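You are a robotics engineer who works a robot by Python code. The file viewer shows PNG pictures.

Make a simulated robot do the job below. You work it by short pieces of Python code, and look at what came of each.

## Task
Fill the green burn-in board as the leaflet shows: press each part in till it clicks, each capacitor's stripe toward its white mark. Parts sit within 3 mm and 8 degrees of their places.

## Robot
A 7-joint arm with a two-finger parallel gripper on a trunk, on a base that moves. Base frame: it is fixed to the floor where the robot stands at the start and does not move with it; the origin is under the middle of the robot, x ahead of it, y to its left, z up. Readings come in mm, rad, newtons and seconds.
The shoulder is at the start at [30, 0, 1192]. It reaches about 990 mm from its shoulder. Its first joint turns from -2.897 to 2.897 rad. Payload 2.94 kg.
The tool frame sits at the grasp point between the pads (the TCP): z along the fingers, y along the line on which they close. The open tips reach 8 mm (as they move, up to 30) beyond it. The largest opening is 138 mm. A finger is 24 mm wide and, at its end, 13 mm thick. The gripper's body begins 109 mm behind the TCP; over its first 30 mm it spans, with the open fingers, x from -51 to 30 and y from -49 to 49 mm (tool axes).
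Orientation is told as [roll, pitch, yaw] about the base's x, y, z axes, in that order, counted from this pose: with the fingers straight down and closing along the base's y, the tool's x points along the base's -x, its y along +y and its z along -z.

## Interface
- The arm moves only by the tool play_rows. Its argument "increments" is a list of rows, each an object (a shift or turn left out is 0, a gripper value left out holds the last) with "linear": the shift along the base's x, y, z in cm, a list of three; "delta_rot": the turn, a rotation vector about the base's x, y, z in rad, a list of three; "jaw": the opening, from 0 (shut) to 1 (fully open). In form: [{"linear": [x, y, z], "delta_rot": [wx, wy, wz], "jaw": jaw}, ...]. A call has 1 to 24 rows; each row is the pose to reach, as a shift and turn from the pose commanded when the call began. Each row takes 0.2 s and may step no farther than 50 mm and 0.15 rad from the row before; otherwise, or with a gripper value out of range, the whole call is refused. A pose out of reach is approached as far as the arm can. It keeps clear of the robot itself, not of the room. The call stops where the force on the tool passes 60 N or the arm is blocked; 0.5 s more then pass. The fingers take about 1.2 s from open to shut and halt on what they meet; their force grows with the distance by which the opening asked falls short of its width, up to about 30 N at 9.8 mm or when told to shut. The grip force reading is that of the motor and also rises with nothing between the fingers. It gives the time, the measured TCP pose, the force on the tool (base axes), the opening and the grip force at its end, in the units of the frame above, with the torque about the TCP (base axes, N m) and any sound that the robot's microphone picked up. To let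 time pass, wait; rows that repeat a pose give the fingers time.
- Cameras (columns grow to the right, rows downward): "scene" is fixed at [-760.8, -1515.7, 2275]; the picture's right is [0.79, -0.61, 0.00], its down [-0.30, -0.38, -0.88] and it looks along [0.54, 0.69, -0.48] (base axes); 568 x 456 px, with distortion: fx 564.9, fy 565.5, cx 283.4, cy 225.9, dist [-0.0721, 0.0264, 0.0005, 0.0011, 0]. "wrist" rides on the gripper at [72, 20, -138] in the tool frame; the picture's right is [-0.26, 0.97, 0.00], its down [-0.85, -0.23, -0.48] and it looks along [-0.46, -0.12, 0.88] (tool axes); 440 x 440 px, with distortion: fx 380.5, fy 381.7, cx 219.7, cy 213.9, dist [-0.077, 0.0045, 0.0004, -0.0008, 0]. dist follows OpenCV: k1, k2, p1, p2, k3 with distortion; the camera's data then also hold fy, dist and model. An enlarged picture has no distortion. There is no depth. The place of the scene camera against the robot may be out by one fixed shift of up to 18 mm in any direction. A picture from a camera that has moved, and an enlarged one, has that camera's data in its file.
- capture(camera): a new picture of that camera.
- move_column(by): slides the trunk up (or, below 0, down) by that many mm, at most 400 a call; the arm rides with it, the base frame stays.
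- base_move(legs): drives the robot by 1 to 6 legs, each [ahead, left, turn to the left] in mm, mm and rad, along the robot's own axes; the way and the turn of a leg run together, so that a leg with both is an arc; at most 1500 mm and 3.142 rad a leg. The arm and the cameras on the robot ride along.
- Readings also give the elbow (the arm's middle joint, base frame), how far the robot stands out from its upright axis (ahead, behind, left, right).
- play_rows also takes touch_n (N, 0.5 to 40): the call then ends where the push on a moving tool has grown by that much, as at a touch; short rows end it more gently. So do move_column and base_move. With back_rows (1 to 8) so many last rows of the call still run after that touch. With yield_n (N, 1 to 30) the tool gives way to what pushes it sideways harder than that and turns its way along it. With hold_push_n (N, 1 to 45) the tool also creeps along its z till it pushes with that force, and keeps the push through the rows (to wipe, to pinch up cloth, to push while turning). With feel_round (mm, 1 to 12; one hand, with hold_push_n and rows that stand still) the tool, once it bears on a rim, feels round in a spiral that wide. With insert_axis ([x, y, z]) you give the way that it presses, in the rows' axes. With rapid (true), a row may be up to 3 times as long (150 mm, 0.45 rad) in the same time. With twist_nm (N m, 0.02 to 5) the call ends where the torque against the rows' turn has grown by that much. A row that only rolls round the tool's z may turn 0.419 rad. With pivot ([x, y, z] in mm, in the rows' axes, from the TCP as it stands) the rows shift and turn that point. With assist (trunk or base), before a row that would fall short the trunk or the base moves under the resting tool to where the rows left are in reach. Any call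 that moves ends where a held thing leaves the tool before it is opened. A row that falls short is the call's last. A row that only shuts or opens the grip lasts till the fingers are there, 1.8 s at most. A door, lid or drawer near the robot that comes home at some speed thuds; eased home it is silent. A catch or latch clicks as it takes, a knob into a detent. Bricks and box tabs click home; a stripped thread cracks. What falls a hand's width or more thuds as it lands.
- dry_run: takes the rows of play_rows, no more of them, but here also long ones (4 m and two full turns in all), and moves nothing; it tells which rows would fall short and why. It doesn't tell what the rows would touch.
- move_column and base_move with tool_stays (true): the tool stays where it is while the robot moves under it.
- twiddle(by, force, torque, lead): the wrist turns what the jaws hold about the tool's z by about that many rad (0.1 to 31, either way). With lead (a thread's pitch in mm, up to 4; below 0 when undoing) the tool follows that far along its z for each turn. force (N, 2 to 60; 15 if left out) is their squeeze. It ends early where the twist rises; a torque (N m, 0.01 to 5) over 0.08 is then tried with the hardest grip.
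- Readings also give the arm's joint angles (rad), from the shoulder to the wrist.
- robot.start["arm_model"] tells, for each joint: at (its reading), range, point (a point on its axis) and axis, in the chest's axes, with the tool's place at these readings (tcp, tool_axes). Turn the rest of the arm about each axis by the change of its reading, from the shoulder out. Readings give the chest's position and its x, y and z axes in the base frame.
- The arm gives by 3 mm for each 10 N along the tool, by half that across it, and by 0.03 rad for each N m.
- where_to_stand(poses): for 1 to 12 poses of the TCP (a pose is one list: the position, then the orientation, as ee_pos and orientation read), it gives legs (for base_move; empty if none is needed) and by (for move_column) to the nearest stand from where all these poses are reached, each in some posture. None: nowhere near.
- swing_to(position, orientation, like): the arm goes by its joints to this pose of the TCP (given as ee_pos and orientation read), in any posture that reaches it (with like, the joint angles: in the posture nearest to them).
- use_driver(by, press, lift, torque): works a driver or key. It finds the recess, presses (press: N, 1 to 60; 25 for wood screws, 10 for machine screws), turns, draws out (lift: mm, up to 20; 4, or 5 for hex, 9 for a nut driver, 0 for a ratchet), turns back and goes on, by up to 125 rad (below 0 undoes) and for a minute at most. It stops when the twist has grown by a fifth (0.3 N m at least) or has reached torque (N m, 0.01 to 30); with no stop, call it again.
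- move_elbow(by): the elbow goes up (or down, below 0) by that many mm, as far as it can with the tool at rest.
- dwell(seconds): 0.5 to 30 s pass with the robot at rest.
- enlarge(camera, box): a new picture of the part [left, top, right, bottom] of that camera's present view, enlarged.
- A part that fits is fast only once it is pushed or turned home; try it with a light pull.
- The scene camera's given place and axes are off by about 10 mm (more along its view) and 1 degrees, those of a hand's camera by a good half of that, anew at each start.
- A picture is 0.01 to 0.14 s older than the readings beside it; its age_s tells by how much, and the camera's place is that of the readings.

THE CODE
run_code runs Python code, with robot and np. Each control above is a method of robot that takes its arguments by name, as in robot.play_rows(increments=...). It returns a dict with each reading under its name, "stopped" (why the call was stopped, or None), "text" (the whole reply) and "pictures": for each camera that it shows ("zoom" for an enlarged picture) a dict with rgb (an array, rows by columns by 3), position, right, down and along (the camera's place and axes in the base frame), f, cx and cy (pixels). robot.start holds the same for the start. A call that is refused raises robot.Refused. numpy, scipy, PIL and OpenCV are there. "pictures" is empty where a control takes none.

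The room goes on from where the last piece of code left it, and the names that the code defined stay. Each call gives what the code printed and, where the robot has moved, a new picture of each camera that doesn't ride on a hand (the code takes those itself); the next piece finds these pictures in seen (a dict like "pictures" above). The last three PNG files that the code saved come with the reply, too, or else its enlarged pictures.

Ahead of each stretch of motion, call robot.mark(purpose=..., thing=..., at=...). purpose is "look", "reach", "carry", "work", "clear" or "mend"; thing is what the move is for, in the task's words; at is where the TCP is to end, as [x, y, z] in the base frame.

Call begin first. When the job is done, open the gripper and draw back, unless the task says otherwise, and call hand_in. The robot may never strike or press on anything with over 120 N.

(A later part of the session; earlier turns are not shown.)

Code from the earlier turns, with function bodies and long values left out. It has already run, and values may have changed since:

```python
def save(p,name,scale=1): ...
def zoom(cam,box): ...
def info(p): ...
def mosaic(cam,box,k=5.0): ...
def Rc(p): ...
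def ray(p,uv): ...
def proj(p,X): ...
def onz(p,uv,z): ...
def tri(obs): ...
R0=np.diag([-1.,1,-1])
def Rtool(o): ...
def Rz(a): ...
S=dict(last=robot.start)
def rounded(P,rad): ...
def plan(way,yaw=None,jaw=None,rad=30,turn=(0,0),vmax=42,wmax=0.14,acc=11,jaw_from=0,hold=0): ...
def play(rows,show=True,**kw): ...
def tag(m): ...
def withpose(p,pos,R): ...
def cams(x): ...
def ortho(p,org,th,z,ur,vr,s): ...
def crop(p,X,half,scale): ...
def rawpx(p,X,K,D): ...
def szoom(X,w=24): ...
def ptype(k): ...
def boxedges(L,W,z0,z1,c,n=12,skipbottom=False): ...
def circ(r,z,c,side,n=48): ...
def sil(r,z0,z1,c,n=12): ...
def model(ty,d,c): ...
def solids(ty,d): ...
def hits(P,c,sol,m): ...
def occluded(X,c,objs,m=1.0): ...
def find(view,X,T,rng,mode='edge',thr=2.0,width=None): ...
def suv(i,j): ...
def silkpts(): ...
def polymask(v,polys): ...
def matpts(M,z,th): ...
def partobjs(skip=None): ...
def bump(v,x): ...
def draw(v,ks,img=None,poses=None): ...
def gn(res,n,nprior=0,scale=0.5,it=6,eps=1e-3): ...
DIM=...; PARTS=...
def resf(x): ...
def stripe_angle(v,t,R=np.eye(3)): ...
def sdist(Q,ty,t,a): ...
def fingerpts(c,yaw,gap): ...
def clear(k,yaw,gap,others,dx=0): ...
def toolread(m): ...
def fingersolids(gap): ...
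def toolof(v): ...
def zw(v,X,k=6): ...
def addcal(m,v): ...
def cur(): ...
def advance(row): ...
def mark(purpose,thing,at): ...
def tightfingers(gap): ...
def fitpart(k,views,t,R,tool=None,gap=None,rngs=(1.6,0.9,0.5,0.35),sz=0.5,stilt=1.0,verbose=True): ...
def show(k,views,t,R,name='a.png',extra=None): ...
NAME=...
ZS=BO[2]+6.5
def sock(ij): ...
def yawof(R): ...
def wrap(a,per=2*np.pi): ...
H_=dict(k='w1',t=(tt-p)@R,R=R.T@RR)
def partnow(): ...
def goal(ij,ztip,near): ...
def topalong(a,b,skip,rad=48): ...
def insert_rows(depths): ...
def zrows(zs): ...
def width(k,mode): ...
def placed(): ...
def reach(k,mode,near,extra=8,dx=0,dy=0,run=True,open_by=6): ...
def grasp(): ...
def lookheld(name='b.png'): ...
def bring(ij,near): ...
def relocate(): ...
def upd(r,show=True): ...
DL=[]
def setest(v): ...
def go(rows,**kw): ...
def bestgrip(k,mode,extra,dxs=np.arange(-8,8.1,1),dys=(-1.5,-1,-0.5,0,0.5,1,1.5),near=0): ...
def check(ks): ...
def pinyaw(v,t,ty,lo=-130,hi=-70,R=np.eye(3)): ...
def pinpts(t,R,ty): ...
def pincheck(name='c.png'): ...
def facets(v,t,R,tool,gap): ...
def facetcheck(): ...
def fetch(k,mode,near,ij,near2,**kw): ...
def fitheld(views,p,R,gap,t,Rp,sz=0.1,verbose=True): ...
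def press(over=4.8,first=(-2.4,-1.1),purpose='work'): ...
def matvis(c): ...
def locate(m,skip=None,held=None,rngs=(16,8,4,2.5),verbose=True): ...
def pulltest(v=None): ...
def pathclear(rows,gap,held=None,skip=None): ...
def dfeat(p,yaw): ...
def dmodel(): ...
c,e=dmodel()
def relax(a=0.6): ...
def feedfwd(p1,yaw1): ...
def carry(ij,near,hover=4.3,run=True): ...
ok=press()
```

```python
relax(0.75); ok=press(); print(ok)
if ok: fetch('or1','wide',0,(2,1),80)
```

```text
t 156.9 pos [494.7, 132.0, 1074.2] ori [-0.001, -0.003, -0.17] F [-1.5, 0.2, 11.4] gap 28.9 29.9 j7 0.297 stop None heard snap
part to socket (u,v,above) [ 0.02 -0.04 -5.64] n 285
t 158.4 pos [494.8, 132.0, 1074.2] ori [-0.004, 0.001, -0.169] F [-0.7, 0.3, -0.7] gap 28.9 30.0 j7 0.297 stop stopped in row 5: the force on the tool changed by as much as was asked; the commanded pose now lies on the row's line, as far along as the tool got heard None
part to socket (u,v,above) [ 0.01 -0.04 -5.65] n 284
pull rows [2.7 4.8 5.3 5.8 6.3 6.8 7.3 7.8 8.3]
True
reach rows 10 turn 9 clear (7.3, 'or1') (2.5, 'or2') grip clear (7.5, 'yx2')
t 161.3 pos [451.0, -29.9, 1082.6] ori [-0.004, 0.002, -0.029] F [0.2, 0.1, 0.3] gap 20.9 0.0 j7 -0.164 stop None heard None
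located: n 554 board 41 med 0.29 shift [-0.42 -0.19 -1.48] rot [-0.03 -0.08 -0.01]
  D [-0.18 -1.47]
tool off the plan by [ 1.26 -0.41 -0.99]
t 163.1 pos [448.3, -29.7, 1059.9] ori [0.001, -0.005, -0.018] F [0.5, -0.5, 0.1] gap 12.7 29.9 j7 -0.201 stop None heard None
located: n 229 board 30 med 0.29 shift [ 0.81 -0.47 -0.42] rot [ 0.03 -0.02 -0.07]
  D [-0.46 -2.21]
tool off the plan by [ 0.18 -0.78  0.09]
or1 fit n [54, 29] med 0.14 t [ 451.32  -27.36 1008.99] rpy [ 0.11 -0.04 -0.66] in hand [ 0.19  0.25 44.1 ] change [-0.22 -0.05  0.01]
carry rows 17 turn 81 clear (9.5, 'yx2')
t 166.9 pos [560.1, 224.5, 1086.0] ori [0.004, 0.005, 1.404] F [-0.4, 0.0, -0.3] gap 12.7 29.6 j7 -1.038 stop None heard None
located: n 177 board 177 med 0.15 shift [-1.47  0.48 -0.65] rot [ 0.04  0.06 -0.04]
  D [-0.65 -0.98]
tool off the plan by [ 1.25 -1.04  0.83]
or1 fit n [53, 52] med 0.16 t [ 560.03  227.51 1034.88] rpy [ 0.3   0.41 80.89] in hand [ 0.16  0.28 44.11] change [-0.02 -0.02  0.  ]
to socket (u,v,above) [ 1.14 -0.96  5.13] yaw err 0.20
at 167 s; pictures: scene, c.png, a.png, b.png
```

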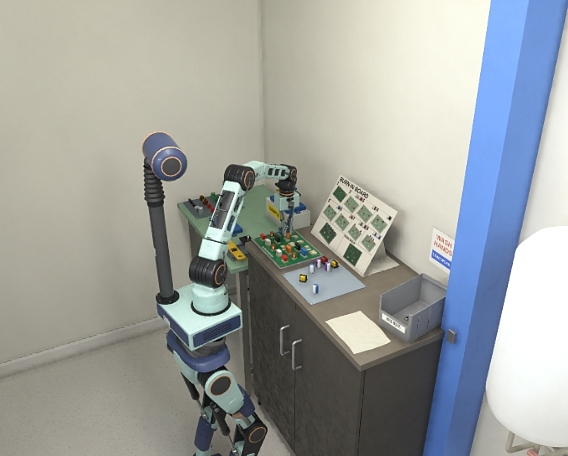

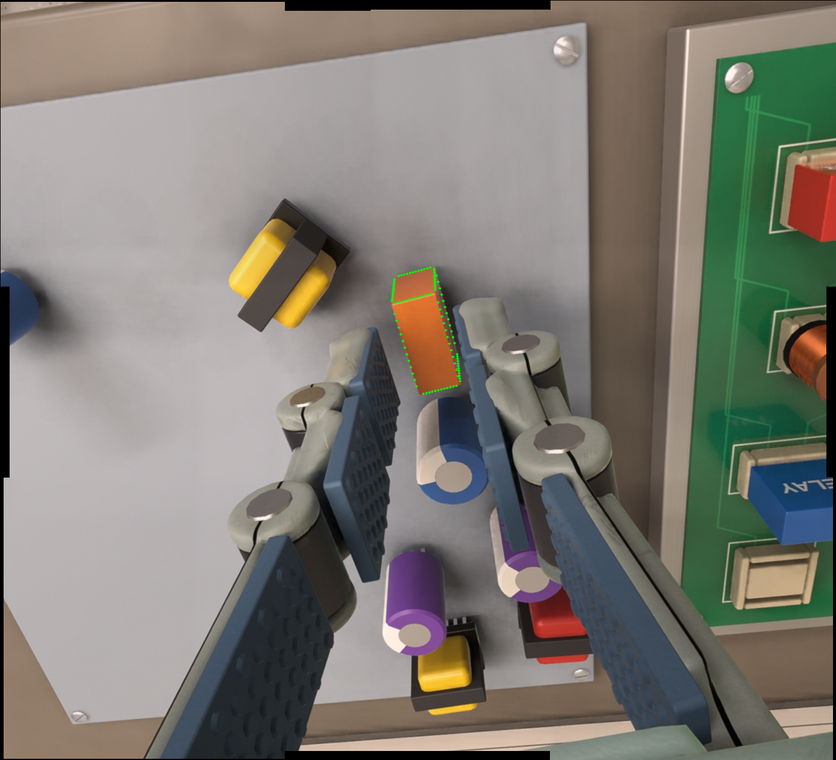

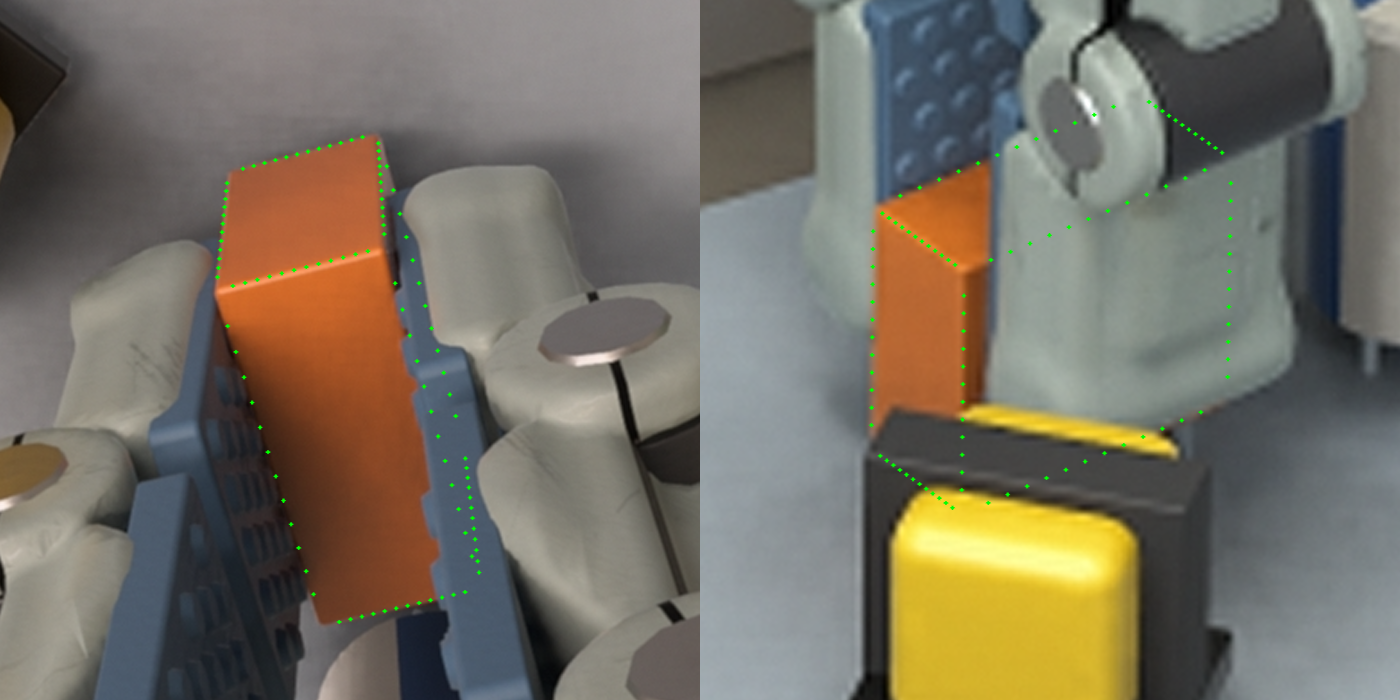

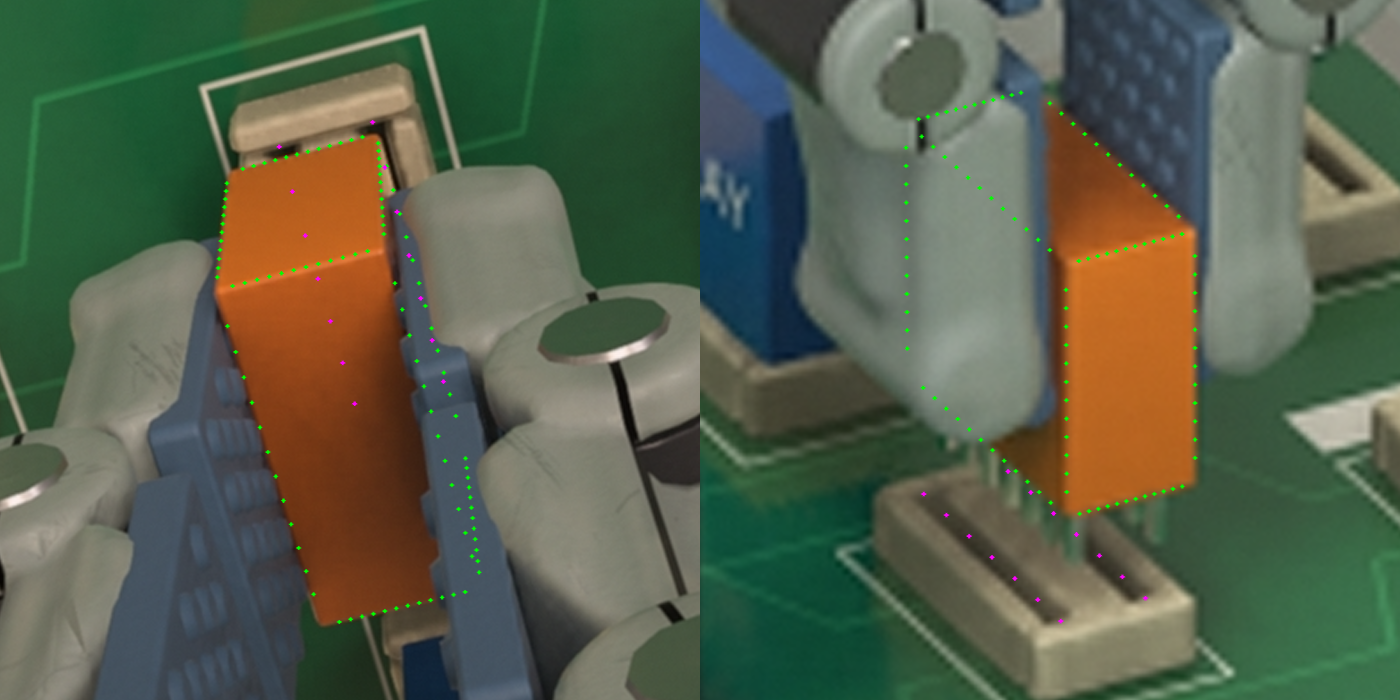

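```python
relax(0.55); ok=press(); print(ok)
if ok:
    reach('yx2','wide',125,extra=7); relax(0.5); grasp()
```

```text
t 168.7 pos [557.2, 224.3, 1074.3] ori [-0.014, -0.001, 1.403] F [1.4, 1.8, 8.9] gap 12.7 29.7 j7 -1.031 stop None heard snap
part to socket (u,v,above) [-0.06  0.16 -5.73] n 173
t 170.2 pos [557.3, 224.4, 1074.3] ori [-0.011, 0.0, 1.403] F [1.6, -0.7, 0.2] gap 12.7 30.1 j7 -1.028 stop stopped in row 5: the force on the tool changed by as much as was asked; the commanded pose now lies on the row's line, as far along as the tool got heard None
part to socket (u,v,above) [-0.08  0.16 -5.74] n 173
pull rows [2.6 4.7 5.2 5.7 6.2 6.7 7.2 7.7 8.2]
True
reach rows 14 turn 45 clear (7.0, 'yx2') (2.7, 'or1') grip clear (34.2, 'bc1')
t 174.0 pos [421.5, -63.6, 1083.8] ori [-0.007, 0.001, 2.178] F [0.4, -0.6, -1.0] gap 30.1 0.0 j7 -2.363 stop None heard None
located: n 431 board 40 med 0.33 shift [-0.83  0.06 -0.29] rot [ 0.03  0.12 -0.04]
  D [-2.14 -0.04]
tool off the plan by [-0.93  0.48  0.89]
t 176.0 pos [421.6, -63.7, 1057.5] ori [0.002, 0.002, 2.179] F [0.1, -0.2, -0.4] gap 23.2 29.7 j7 -2.36 stop None heard None
located: n 213 board 17 med 0.25 shift [-0.15  0.02  0.71] rot [-0.    0.11 -0.03]
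  D [-1.15 -0.84]
tool off the plan by [ 0.77 -0.66 -0.97]
yx2 fit n [111, 80] med 0.16 t [ 422.69  -60.6  1009.04] rpy [ -0.15  -0.14 -54.55] in hand [-1.09  0.22 43.99] change [-0.08 -0.08 -0.04]
at 176 s; pictures: scene, c.png, a.png
```

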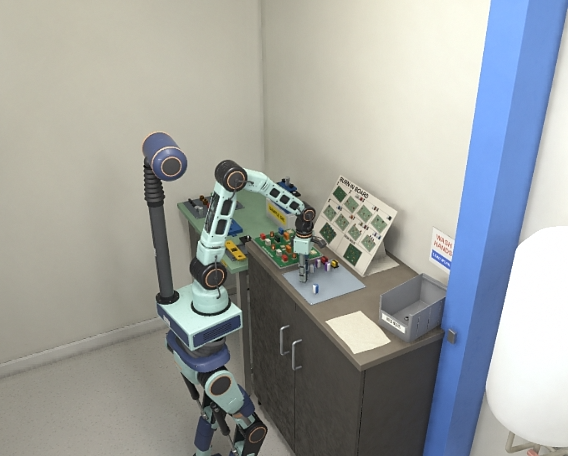

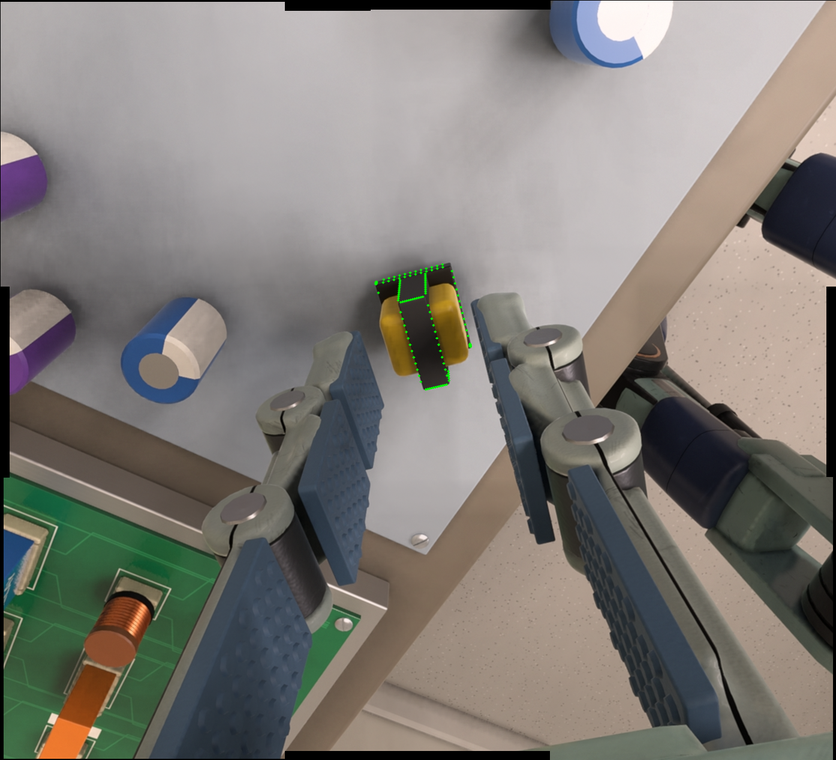

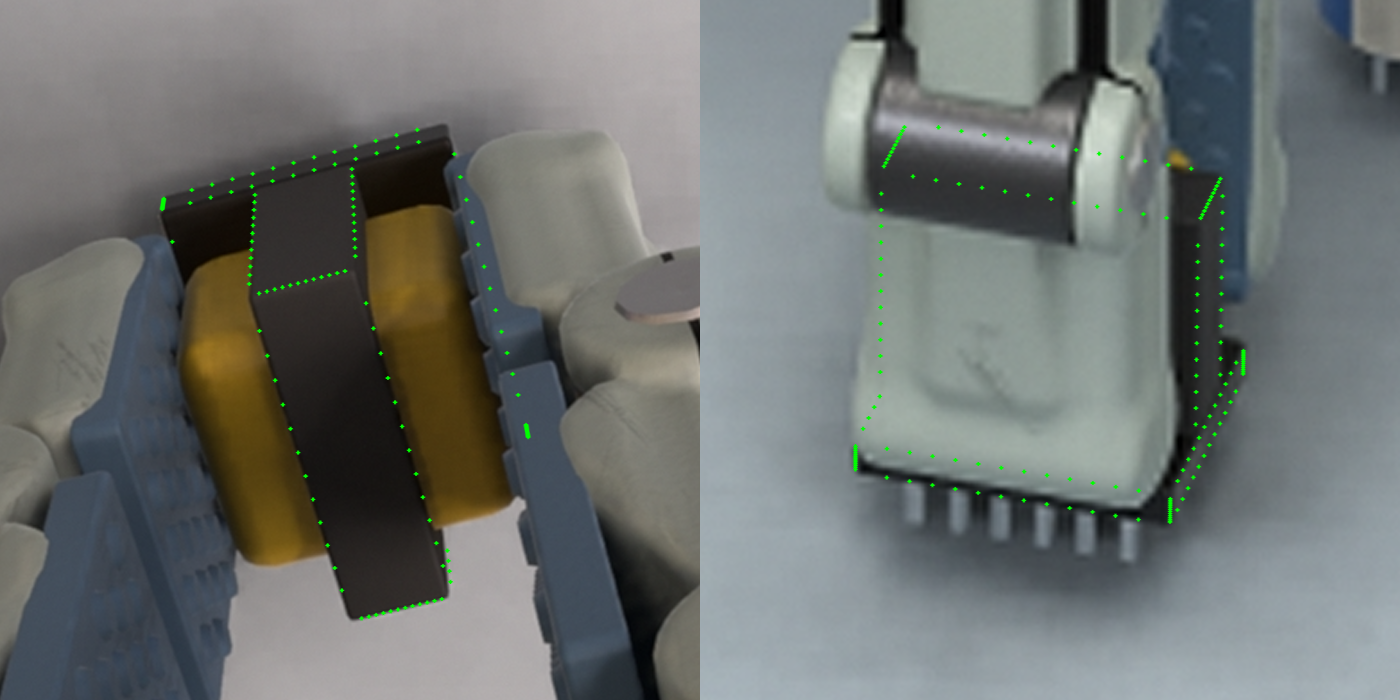

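```python
bring((2,2),80)
bestgrip('yx1','wide',5.5,dxs=np.arange(-6,7,3.),dys=(0,),near=85); bestgrip('yx1','ends',6,dxs=np.arange(-6,9,2.),dys=(0,),near=0)
```

```text
carry rows 14 turn -45 clear (19.5, 'k2')
t 179.2 pos [547.4, 173.5, 1083.0] ori [-0.001, -0.002, 1.398] F [0.5, -1.1, 0.0] gap 23.2 29.5 j7 -1.105 stop None heard None
located: n 162 board 162 med 0.13 shift [ 0.23  0.78 -0.01] rot [ 0.02  0.06 -0.06]
  D [-1.57 -0.16]
tool off the plan by [-0.02  0.03 -0.95]
yx2 fit n [112, 103] med 0.22 t [ 550.61  177.51 1033.1 ] rpy [ -0.06   0.02 -99.72] in hand [-1.12  0.23 43.99] change [-0.03 -0.07  0.01]
to socket (u,v,above) [-0.06  0.18  3.35] yaw err -0.41
yx1 wide yaw 86 5.5 [(-6.0, ((2.7, 'yx1'), 0)), (-3.0, ((2.7, 'yx1'), 0)), (0.0, ((2.7, 'yx1'), 0)), (3.0, ((2.7, 'yx1'), 0)), (6.0, ((2.7, 'yx1'), 0))]
yx1 ends yaw -4 6 [(-6.0, ((2.0, 'rx'), 0)), (-4.0, ((2.0, 'rx'), 0)), (-2.0, ((2.0, 'rx'), 0)), (0.0, ((2.0, 'rx'), 0)), (2.0, ((2.0, 'rx'), 0)), (4.0, ((2.1, 'rx'), 0)), (6.0, ((3.0, 'yx1'), 0)), (8.0, ((3.0, 'yx1'), 0))]
at 179 s; pictures: scene, b.png
```

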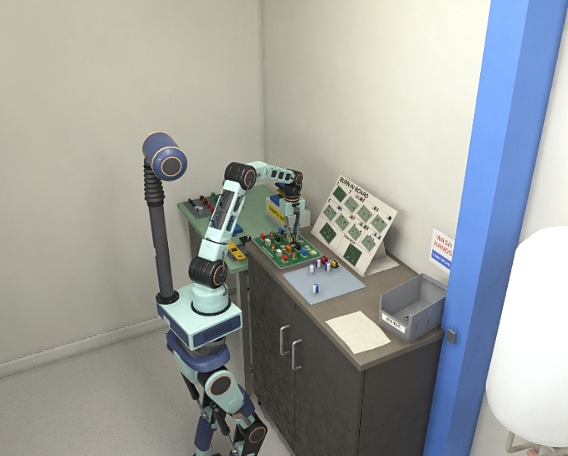

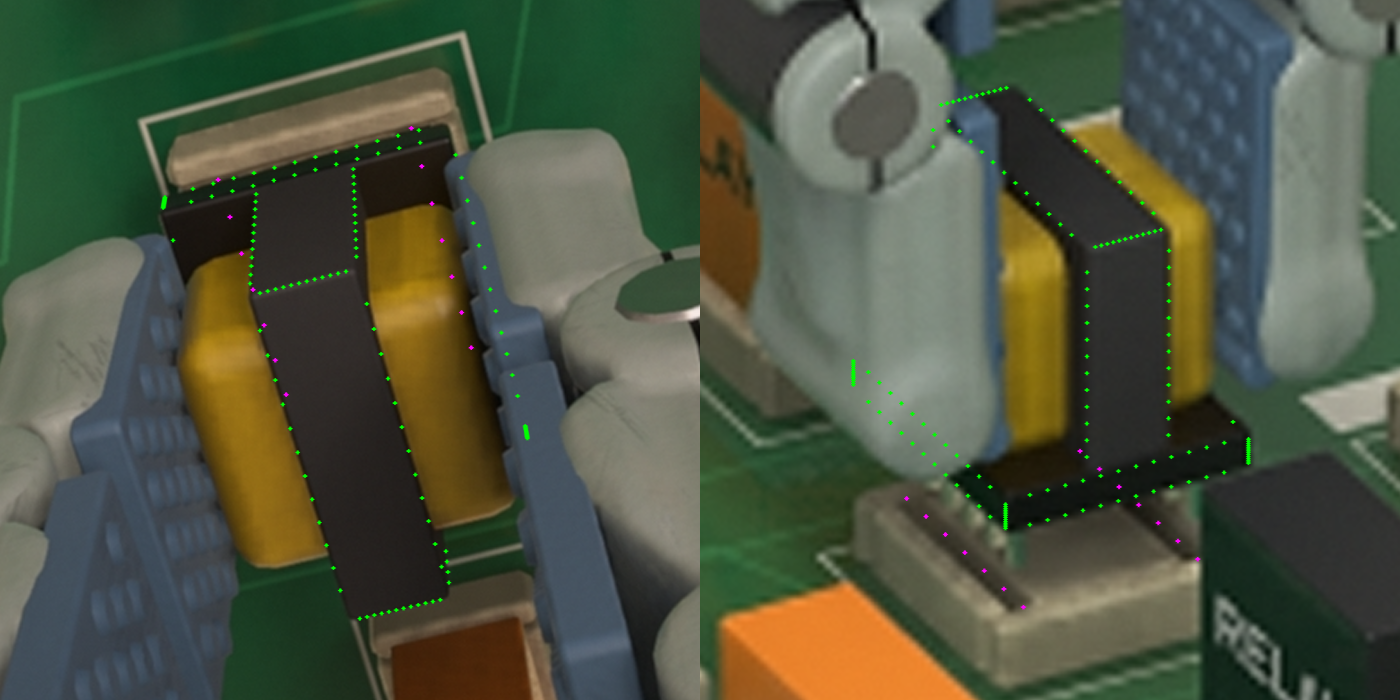

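```python
relax(0.6); ok=press(over=5.5); print(ok)
if ok:
    p0,o0=cur(); g=sock((3,0))+[0,0,100]
    print(robot.dry_run(increments=[dict(linear=[float(x) for x in (g-p0)/10])])['text'])
    fetch('yx1','wide',86,(3,0),80,extra=5.5)
```

```text
t 181.1 pos [549.7, 173.3, 1074.3] ori [-0.003, 0.002, 1.397] F [0.2, -0.2, 8.5] gap 23.2 30.0 j7 -1.103 stop None heard snap
part to socket (u,v,above) [-0.09  0.04 -5.7 ] n 162
t 182.8 pos [549.7, 173.3, 1074.3] ori [-0.003, 0.002, 1.397] F [0.6, 1.0, -0.8] gap 23.2 29.9 j7 -1.101 stop stopped in row 6: the force on the tool changed by as much as was asked; the commanded pose now lies on the row's line, as far along as the tool got heard None
part to socket (u,v,above) [-0.08  0.03 -5.7 ] n 162
pull rows [3.1 5.4 5.9 6.4 6.9 7.4 7.9 8.4 8.9]
True
every row is in reach
reach rows 12 turn 5 clear (6.9, 'pc2') (2.6, 'yx2') grip clear (3.8, 'pc2')
t 186.7 pos [591.4, -62.7, 1089.4] ori [0.001, 0.006, 1.491] F [-0.2, -0.8, 0.3] gap 28.8 0.0 j7 -1.634 stop None heard None
located: n 374 board 10 med 0.20 shift [ 0.07  0.19 -0.46] rot [ 0.02 -0.03 -0.06]
  D [-0.23 -0.39]
tool off the plan by [ 1.32 -0.22 -0.  ]
t 188.7 pos [590.3, -63.0, 1060.2] ori [-0.004, -0.002, 1.499] F [-0.4, -0.2, 0.5] gap 23.0 30.2 j7 -1.662 stop None heard None
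located: n 146 board 0 med 0.16 shift [-0.18  1.17 -0.7 ] rot [ 0.04  0.02 -0.03]
  D [-0.67  0.19]
tool off the plan by [-0.14  0.44  0.04]
yx1 fit n [105, 88] med 0.09 t [ 592.64  -59.31 1009.04] rpy [ 0.    0.03 85.9 ] in hand [ 0.33  0.28 45.  ] change [-0.25 -0.02 -0.03]
carry rows 15 turn -5 clear (6.6, 'pc2')
t 192.1 pos [612.9, 270.0, 1086.0] ori [0.002, -0.001, 1.411] F [-0.4, 0.2, 0.8] gap 23.0 29.8 j7 -1.002 stop None heard None
located: n 83 board 83 med 0.17 shift [-1.2   1.28  0.78] rot [ 0.08  0.04 -0.05]
  D [-1.1   0.39]
tool off the plan by [0.52 0.36 1.89]
yx1 fit n [114, 102] med 0.18 t [ 613.27  273.02 1035.87] rpy [ 0.37  0.08 80.88] in hand [ 0.32  0.28 45.07] change [-0.01 -0.02  0.07]
to socket (u,v,above) [0.32 0.57 6.12] yaw err 0.19
at 192 s; pictures: scene, c.png, a.png, b.png
```

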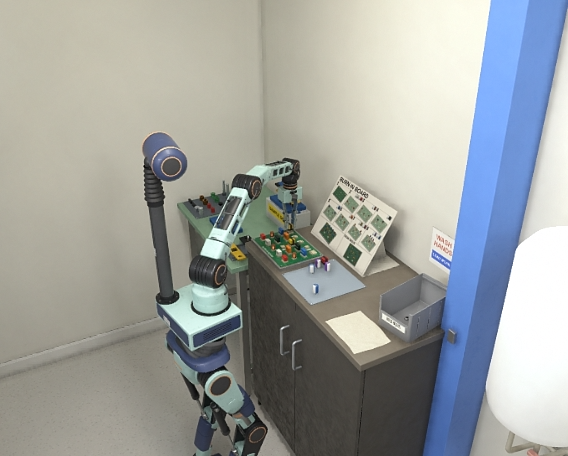

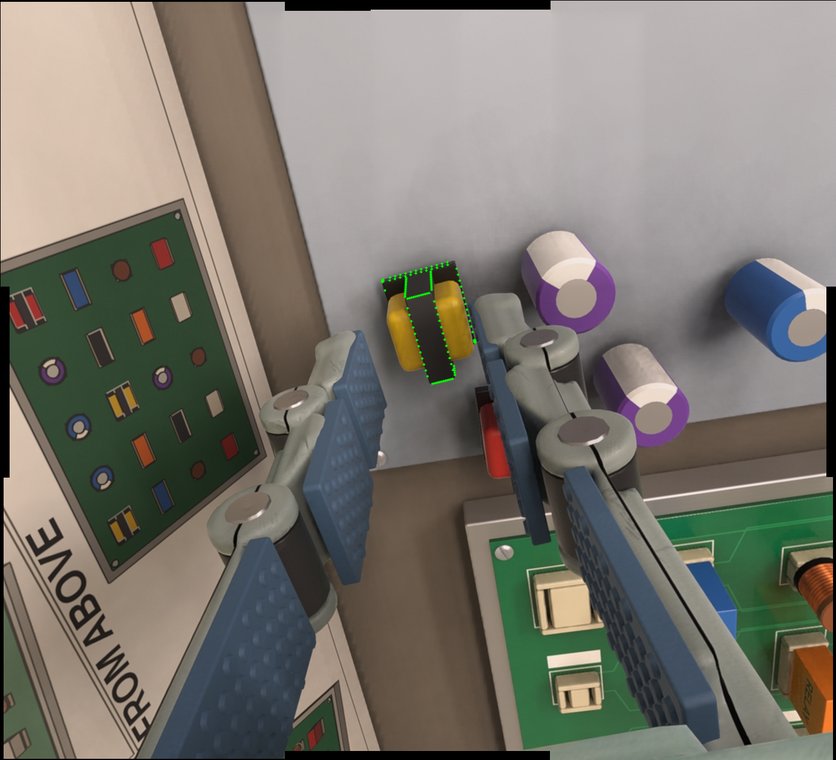

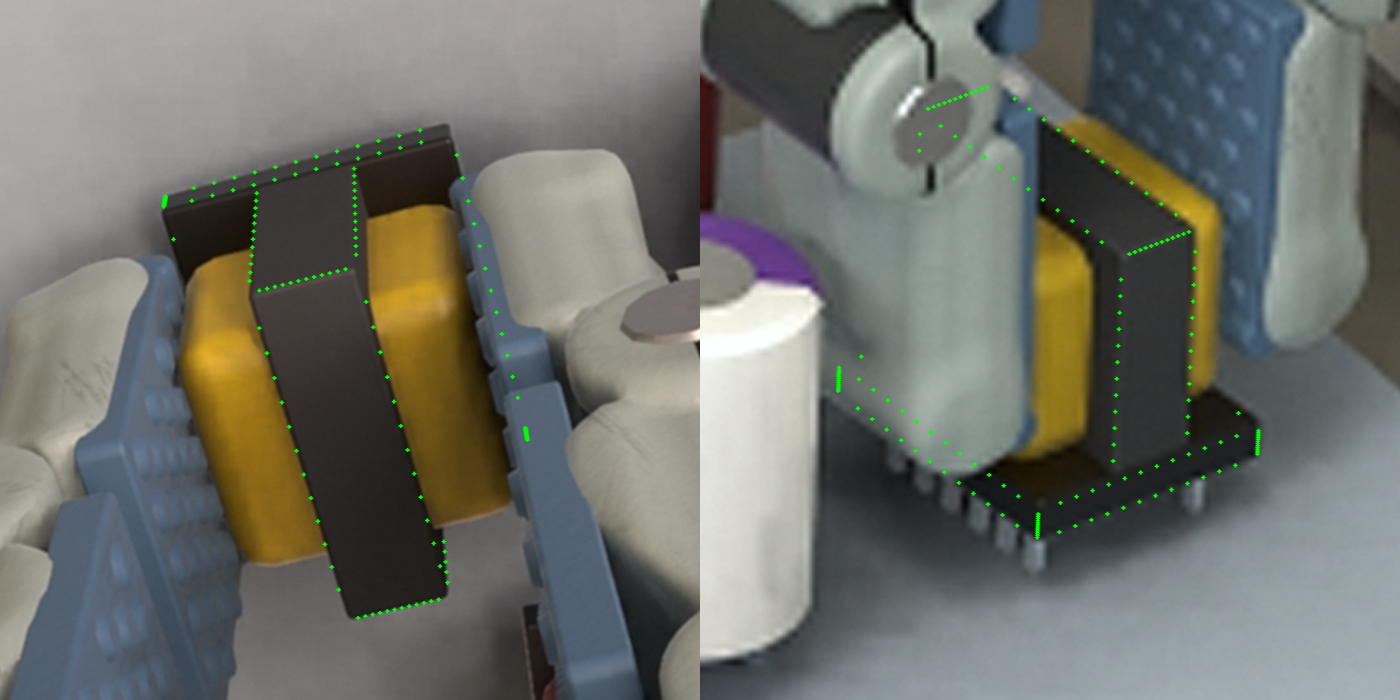

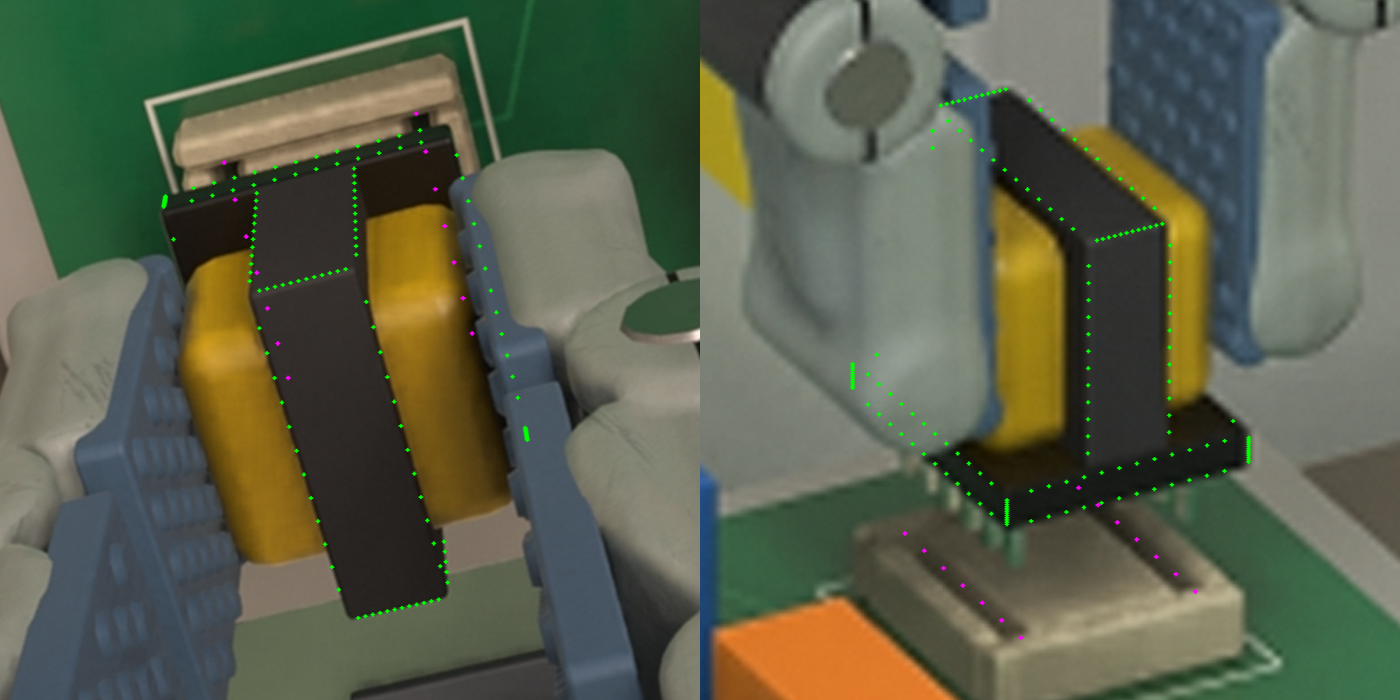

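```python
relax(0.6); ok=press(over=5.5,first=(-3.5,-1.8)); print(ok)
if ok: fetch('rx','ends',-8,(3,4),-9)
```

```text
t 193.9 pos [610.9, 269.9, 1076.0] ori [-0.009, -0.002, 1.402] F [1.3, -1.3, 12.1] gap 23.0 29.8 j7 -0.991 stop None heard snap
part to socket (u,v,above) [-0.09 -0.13 -5.26] n 81
t 195.7 pos [611.0, 270.0, 1076.0] ori [-0.004, 0.0, 1.404] F [0.4, -0.4, 0.0] gap 23.0 29.7 j7 -0.99 stop stopped in row 6: the force on the tool changed by as much as was asked; the commanded pose now lies on the row's line, as far along as the tool got heard None
part to socket (u,v,above) [-0.08 -0.13 -5.36] n 82
pull rows [3.3 5.8 6.3 6.8 7.3 7.8 8.3 8.8 9.3]
True
reach rows 16 turn -89 clear (7.3, 'rx') (2.3, 'yx1') grip clear (10.6, 'pc2')
t 199.8 pos [573.8, -15.4, 1082.7] ori [-0.003, 0.009, -0.142] F [0.2, -0.3, 0.1] gap 36.1 0.0 j7 -0.065 stop None heard None
located: n 506 board 36 med 0.26 shift [ 0.81  0.11 -0.24] rot [ 0.03  0.05 -0.03]
  D [-1.28 -0.81]
tool off the plan by [ 0.07 -1.02  0.15]
t 201.6 pos [574.1, -14.4, 1060.7] ori [0.0, -0.001, -0.14] F [-0.4, 0.5, -0.3] gap 28.2 29.9 j7 -0.072 stop None heard None
located: n 406 board 30 med 0.27 shift [ 0.38  0.26 -0.6 ] rot [ 0.08  0.03 -0.03]
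  D [-1.07 -0.27]
tool off the plan by [0.05 0.67 0.3 ]
rx fit n [64, 32] med 0.17 t [ 577.95  -11.35 1009.03] rpy [ 0.22 -0.06 80.36] in hand [-1.3   0.25 45.28] change [-1.31 -0.05 -0.03]
carry rows 9 turn 0 clear (14.8, 'pc2')
t 203.9 pos [575.0, 65.7, 1085.8] ori [0.0, -0.003, -0.134] F [0.1, 0.5, -1.1] gap 28.2 30.2 j7 0.091 stop None heard None
located: n 232 board 91 med 0.18 shift [ 0.91 -0.31 -0.57] rot [ 0.   -0.    0.01]
  D [-0.76 -0.72]
tool off the plan by [0.41 0.25 0.07]
rx fit n [64, 38] med 0.20 t [ 579.83   67.38 1034.15] rpy [ 0.11 -0.06 80.61] in hand [-1.37  0.19 45.26] change [-0.07 -0.11 -0.02]
to socket (u,v,above) [0.58 0.23 4.4 ] yaw err -0.08
at 204 s; pictures: scene, c.png, a.png, b.png
```

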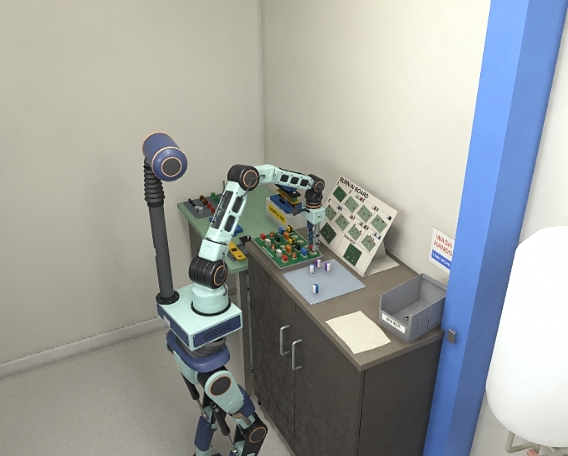

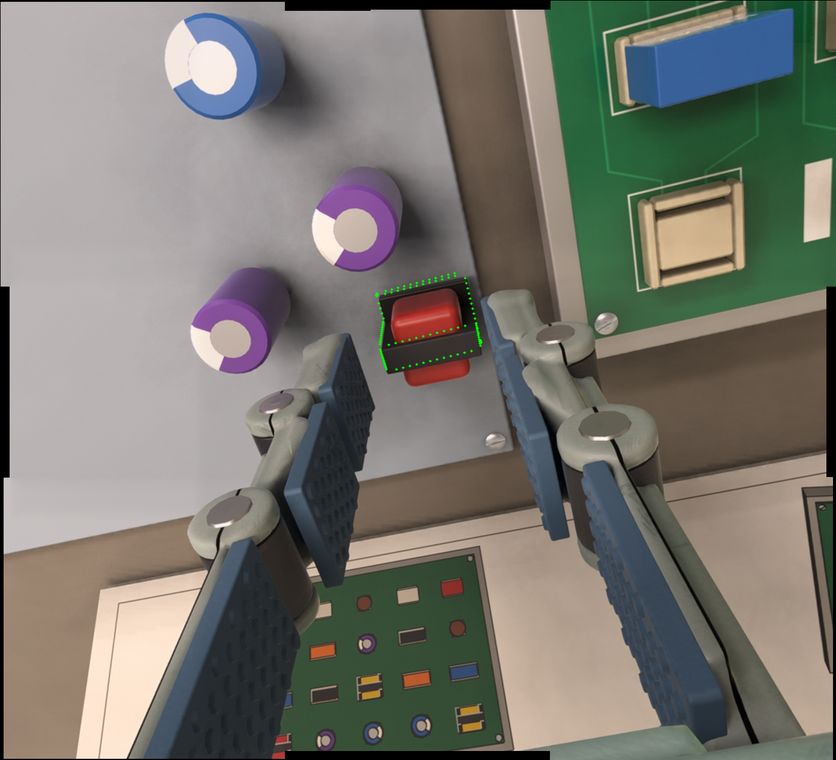

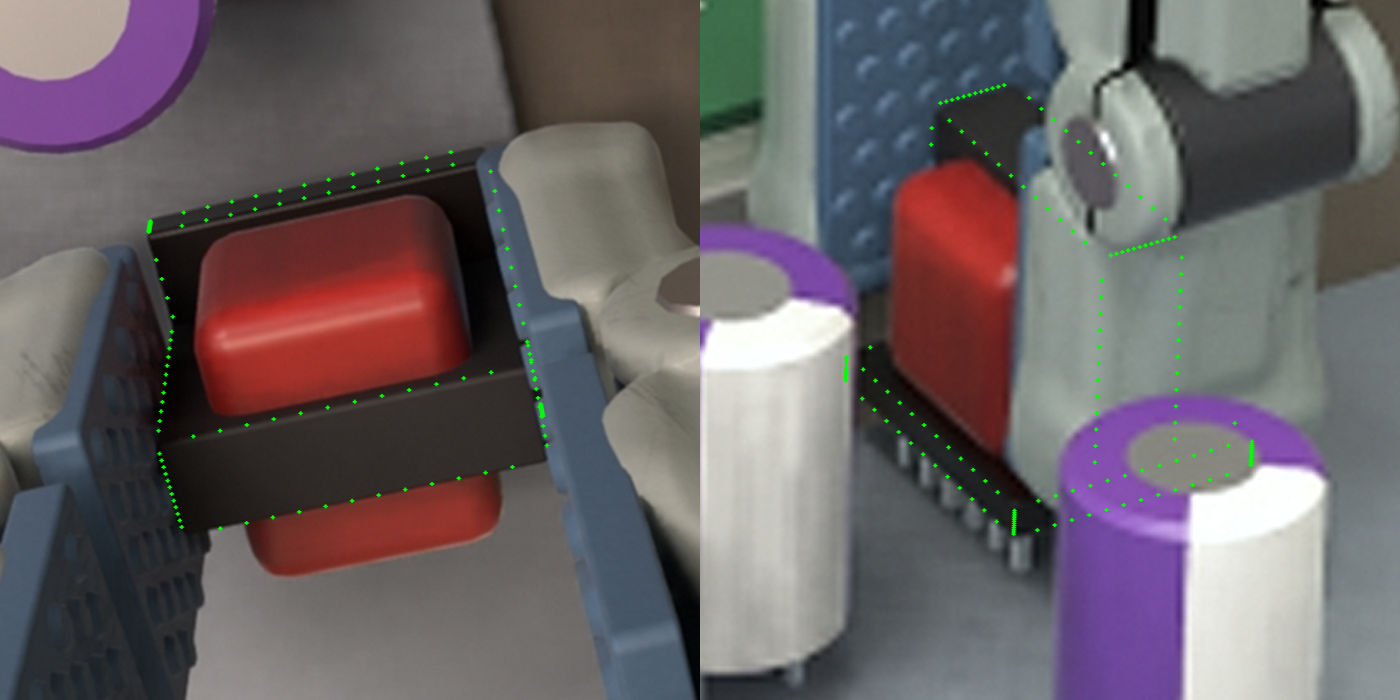

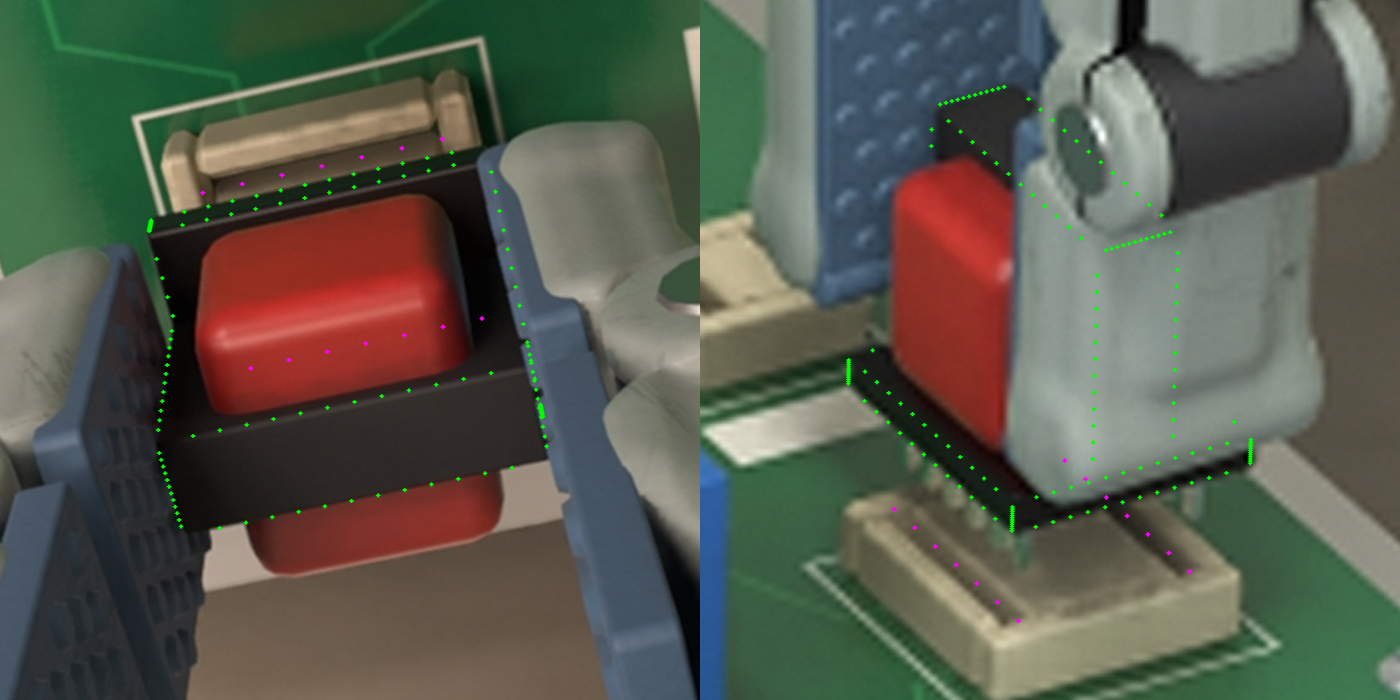

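```python
relax(0.6); ok=press(over=5.5); print(ok)
for k,oth in (('pc2',['pc1','bc1']),('pc1',['bc1'])):
    print(k,[(y,clear(k,np.radians(y),30,oth)) for y in range(-40,41,10)])
```

```text
t 205.7 pos [575.8, 64.3, 1077.4] ori [0.003, -0.003, -0.133] F [0.6, 0.5, 10.1] gap 28.2 29.1 j7 0.086 stop None heard snap
part to socket (u,v,above) [-0.06  0.22 -5.63] n 216
t 207.6 pos [575.8, 64.3, 1077.4] ori [0.003, -0.002, -0.134] F [0.2, 0.0, -0.5] gap 28.2 30.1 j7 0.087 stop stopped in row 7: the force on the tool changed by as much as was asked; the commanded pose now lies on the row's line, as far along as the tool got heard None
part to socket (u,v,above) [-0.07  0.23 -5.61] n 216
pull rows [3.1 5.5 6.  6.5 7.  7.5 8.  8.5 9. ]
True
pc2 [(-40, (15.4, 'pc1')), (-30, (10.7, 'pc1')), (-20, (6.8, 'pc1')), (-10, (4.7, 'pc1')), (0, (5.1, 'pc1')), (10, (6.7, 'pc1')), (20, (7.0, 'pc1')), (30, (5.8, 'pc1')), (40, (4.6, 'pc1'))]
pc1 [(-40, (7.9, 'bc1')), (-30, (11.1, 'bc1')), (-20, (15.5, 'bc1')), (-10, (19.9, 'bc1')), (0, (23.1, 'bc1')), (10, (25.9, 'bc1')), (20, (27.2, 'bc1')), (30, (24.2, 'bc1')), (40, (21.3, 'bc1'))]
at 208 s; pictures: scene, a.png
```

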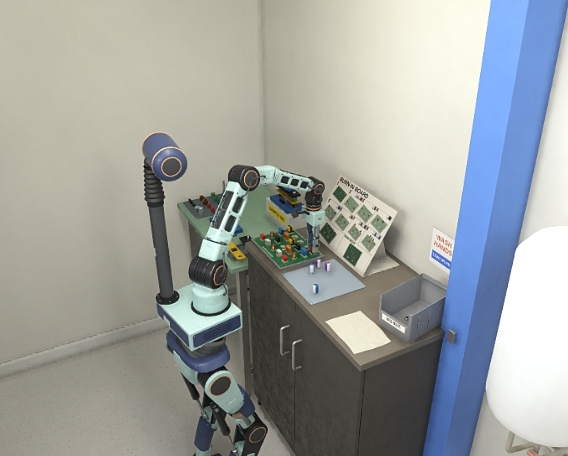

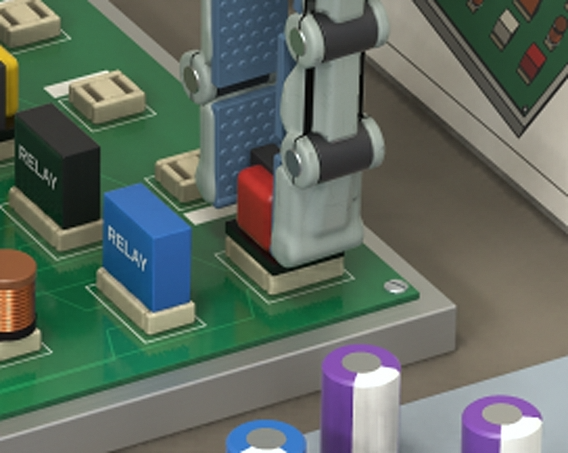

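```python
reach('pc2','free',0); relax(0.6); grasp()
def stripefix():
    t,R=partnow(); a,w=stripe_angle(H_['views'][0],t,R); print('stripe off by %.1f, width %.0f'%(np.degrees(a),w))
    assert abs(w-86)<5 and abs(a)<0.2
    H_['R']=H_['R']@Rz(a)
stripefix()
```

```text
reach rows 9 turn 8 clear (7.3, 'pc2') (2.5, 'rx') grip clear (5.3, 'pc1')
t 210.7 pos [547.1, -61.9, 1089.6] ori [0.0, 0.0, 0.0] F [-0.8, 0.1, 0.7] gap 30.7 0.1 j7 -0.271 stop None heard None
located: n 361 board 20 med 0.25 shift [ 0.81 -0.35 -0.68] rot [ 0.02 -0.   -0.1 ]
  D [-0.6  -0.18]
tool off the plan by [ 0.39  0.67 -0.5 ]
t 212.6 pos [548.2, -62.7, 1064.5] ori [0.0, 0.001, 0.0] F [0.4, -0.1, 0.9] gap 22.3 30.1 j7 -0.279 stop None heard None
located: n 203 board 0 med 0.30 shift [-0.57 -0.75 -0.43] rot [ 0.02 -0.06 -0.12]
  D [-0.82 -0.95]
tool off the plan by [-0.1  -0.29  0.58]
pc2 fit n [67, 31] med 0.23 t [ 550.32  -60.52 1008.94] rpy [  0.2    0.19 -90.75] in hand [-0.01  0.21 49.64] change [ 0.06 -0.09  0.06]
stripe off by -0.3, width 85
at 213 s; pictures: scene, c.png, a.png
```

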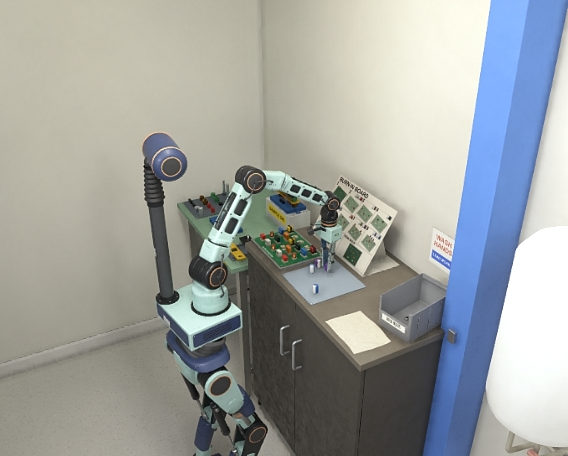

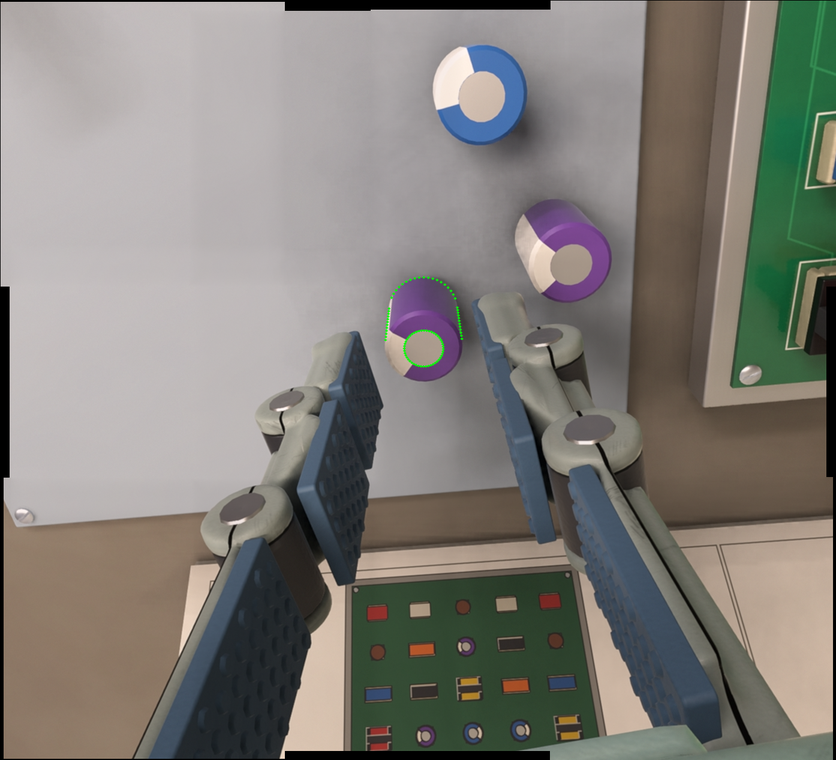

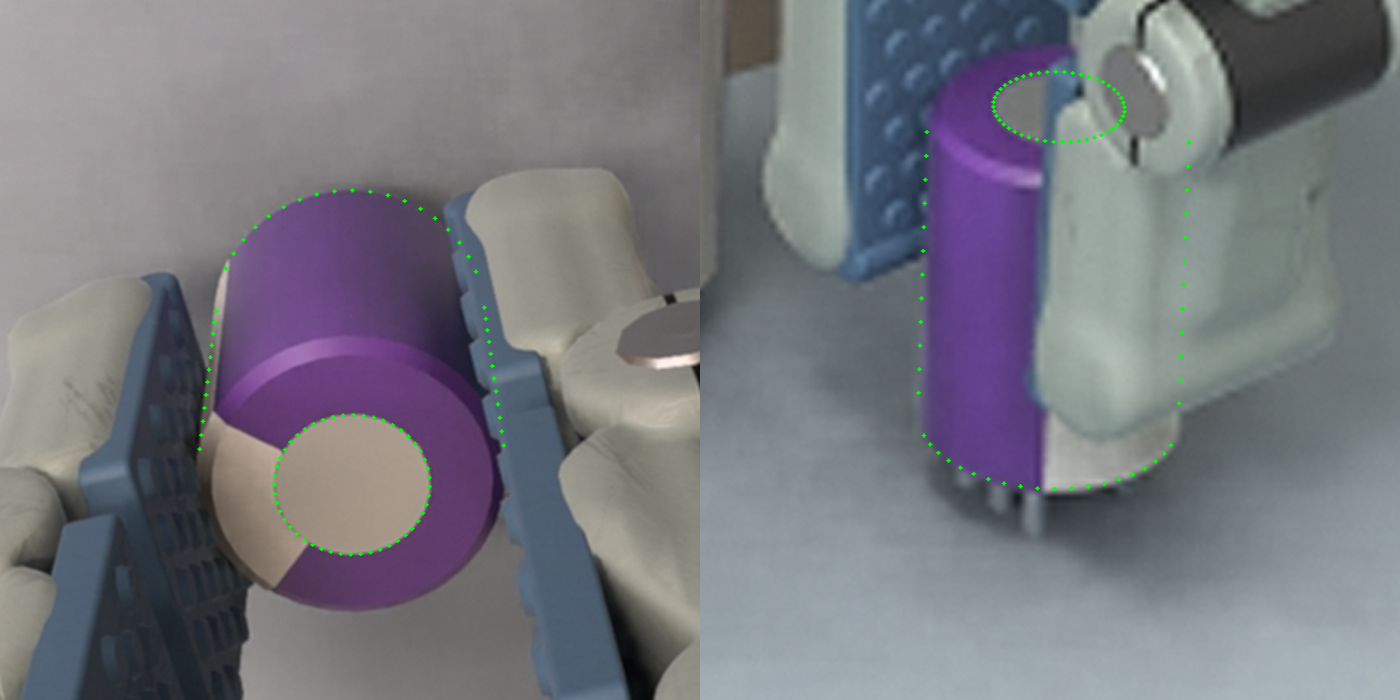

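```python
bring((1,2),-9); stripefix(); save(H_['v'],'c.png',0.7)
```

```text
carry rows 14 turn -8 clear (9.4, 'pc1')
t 215.8 pos [503.4, 182.0, 1089.9] ori [-0.002, 0.006, -0.142] F [0.5, -0.4, -0.1] gap 22.3 29.6 j7 0.387 stop None heard None
located: n 202 board 188 med 0.06 shift [-0.84 -0.37  0.19] rot [ 0.1  -0.03 -0.12]
  D [-2.15 -1.42]
tool off the plan by [-0.56 -0.27 -0.02]
pc2 fit n [67, 29] med 0.16 t [ 504.43  184.62 1033.98] rpy [ -0.15   0.3  -99.13] in hand [-0.04  0.24 49.69] change [-0.03 -0.06  0.05]
to socket (u,v,above) [-0.78 -0.27  4.23] yaw err 0.18
stripe off by -0.3, width 85
at 216 s; pictures: scene, b.png, c.png
```

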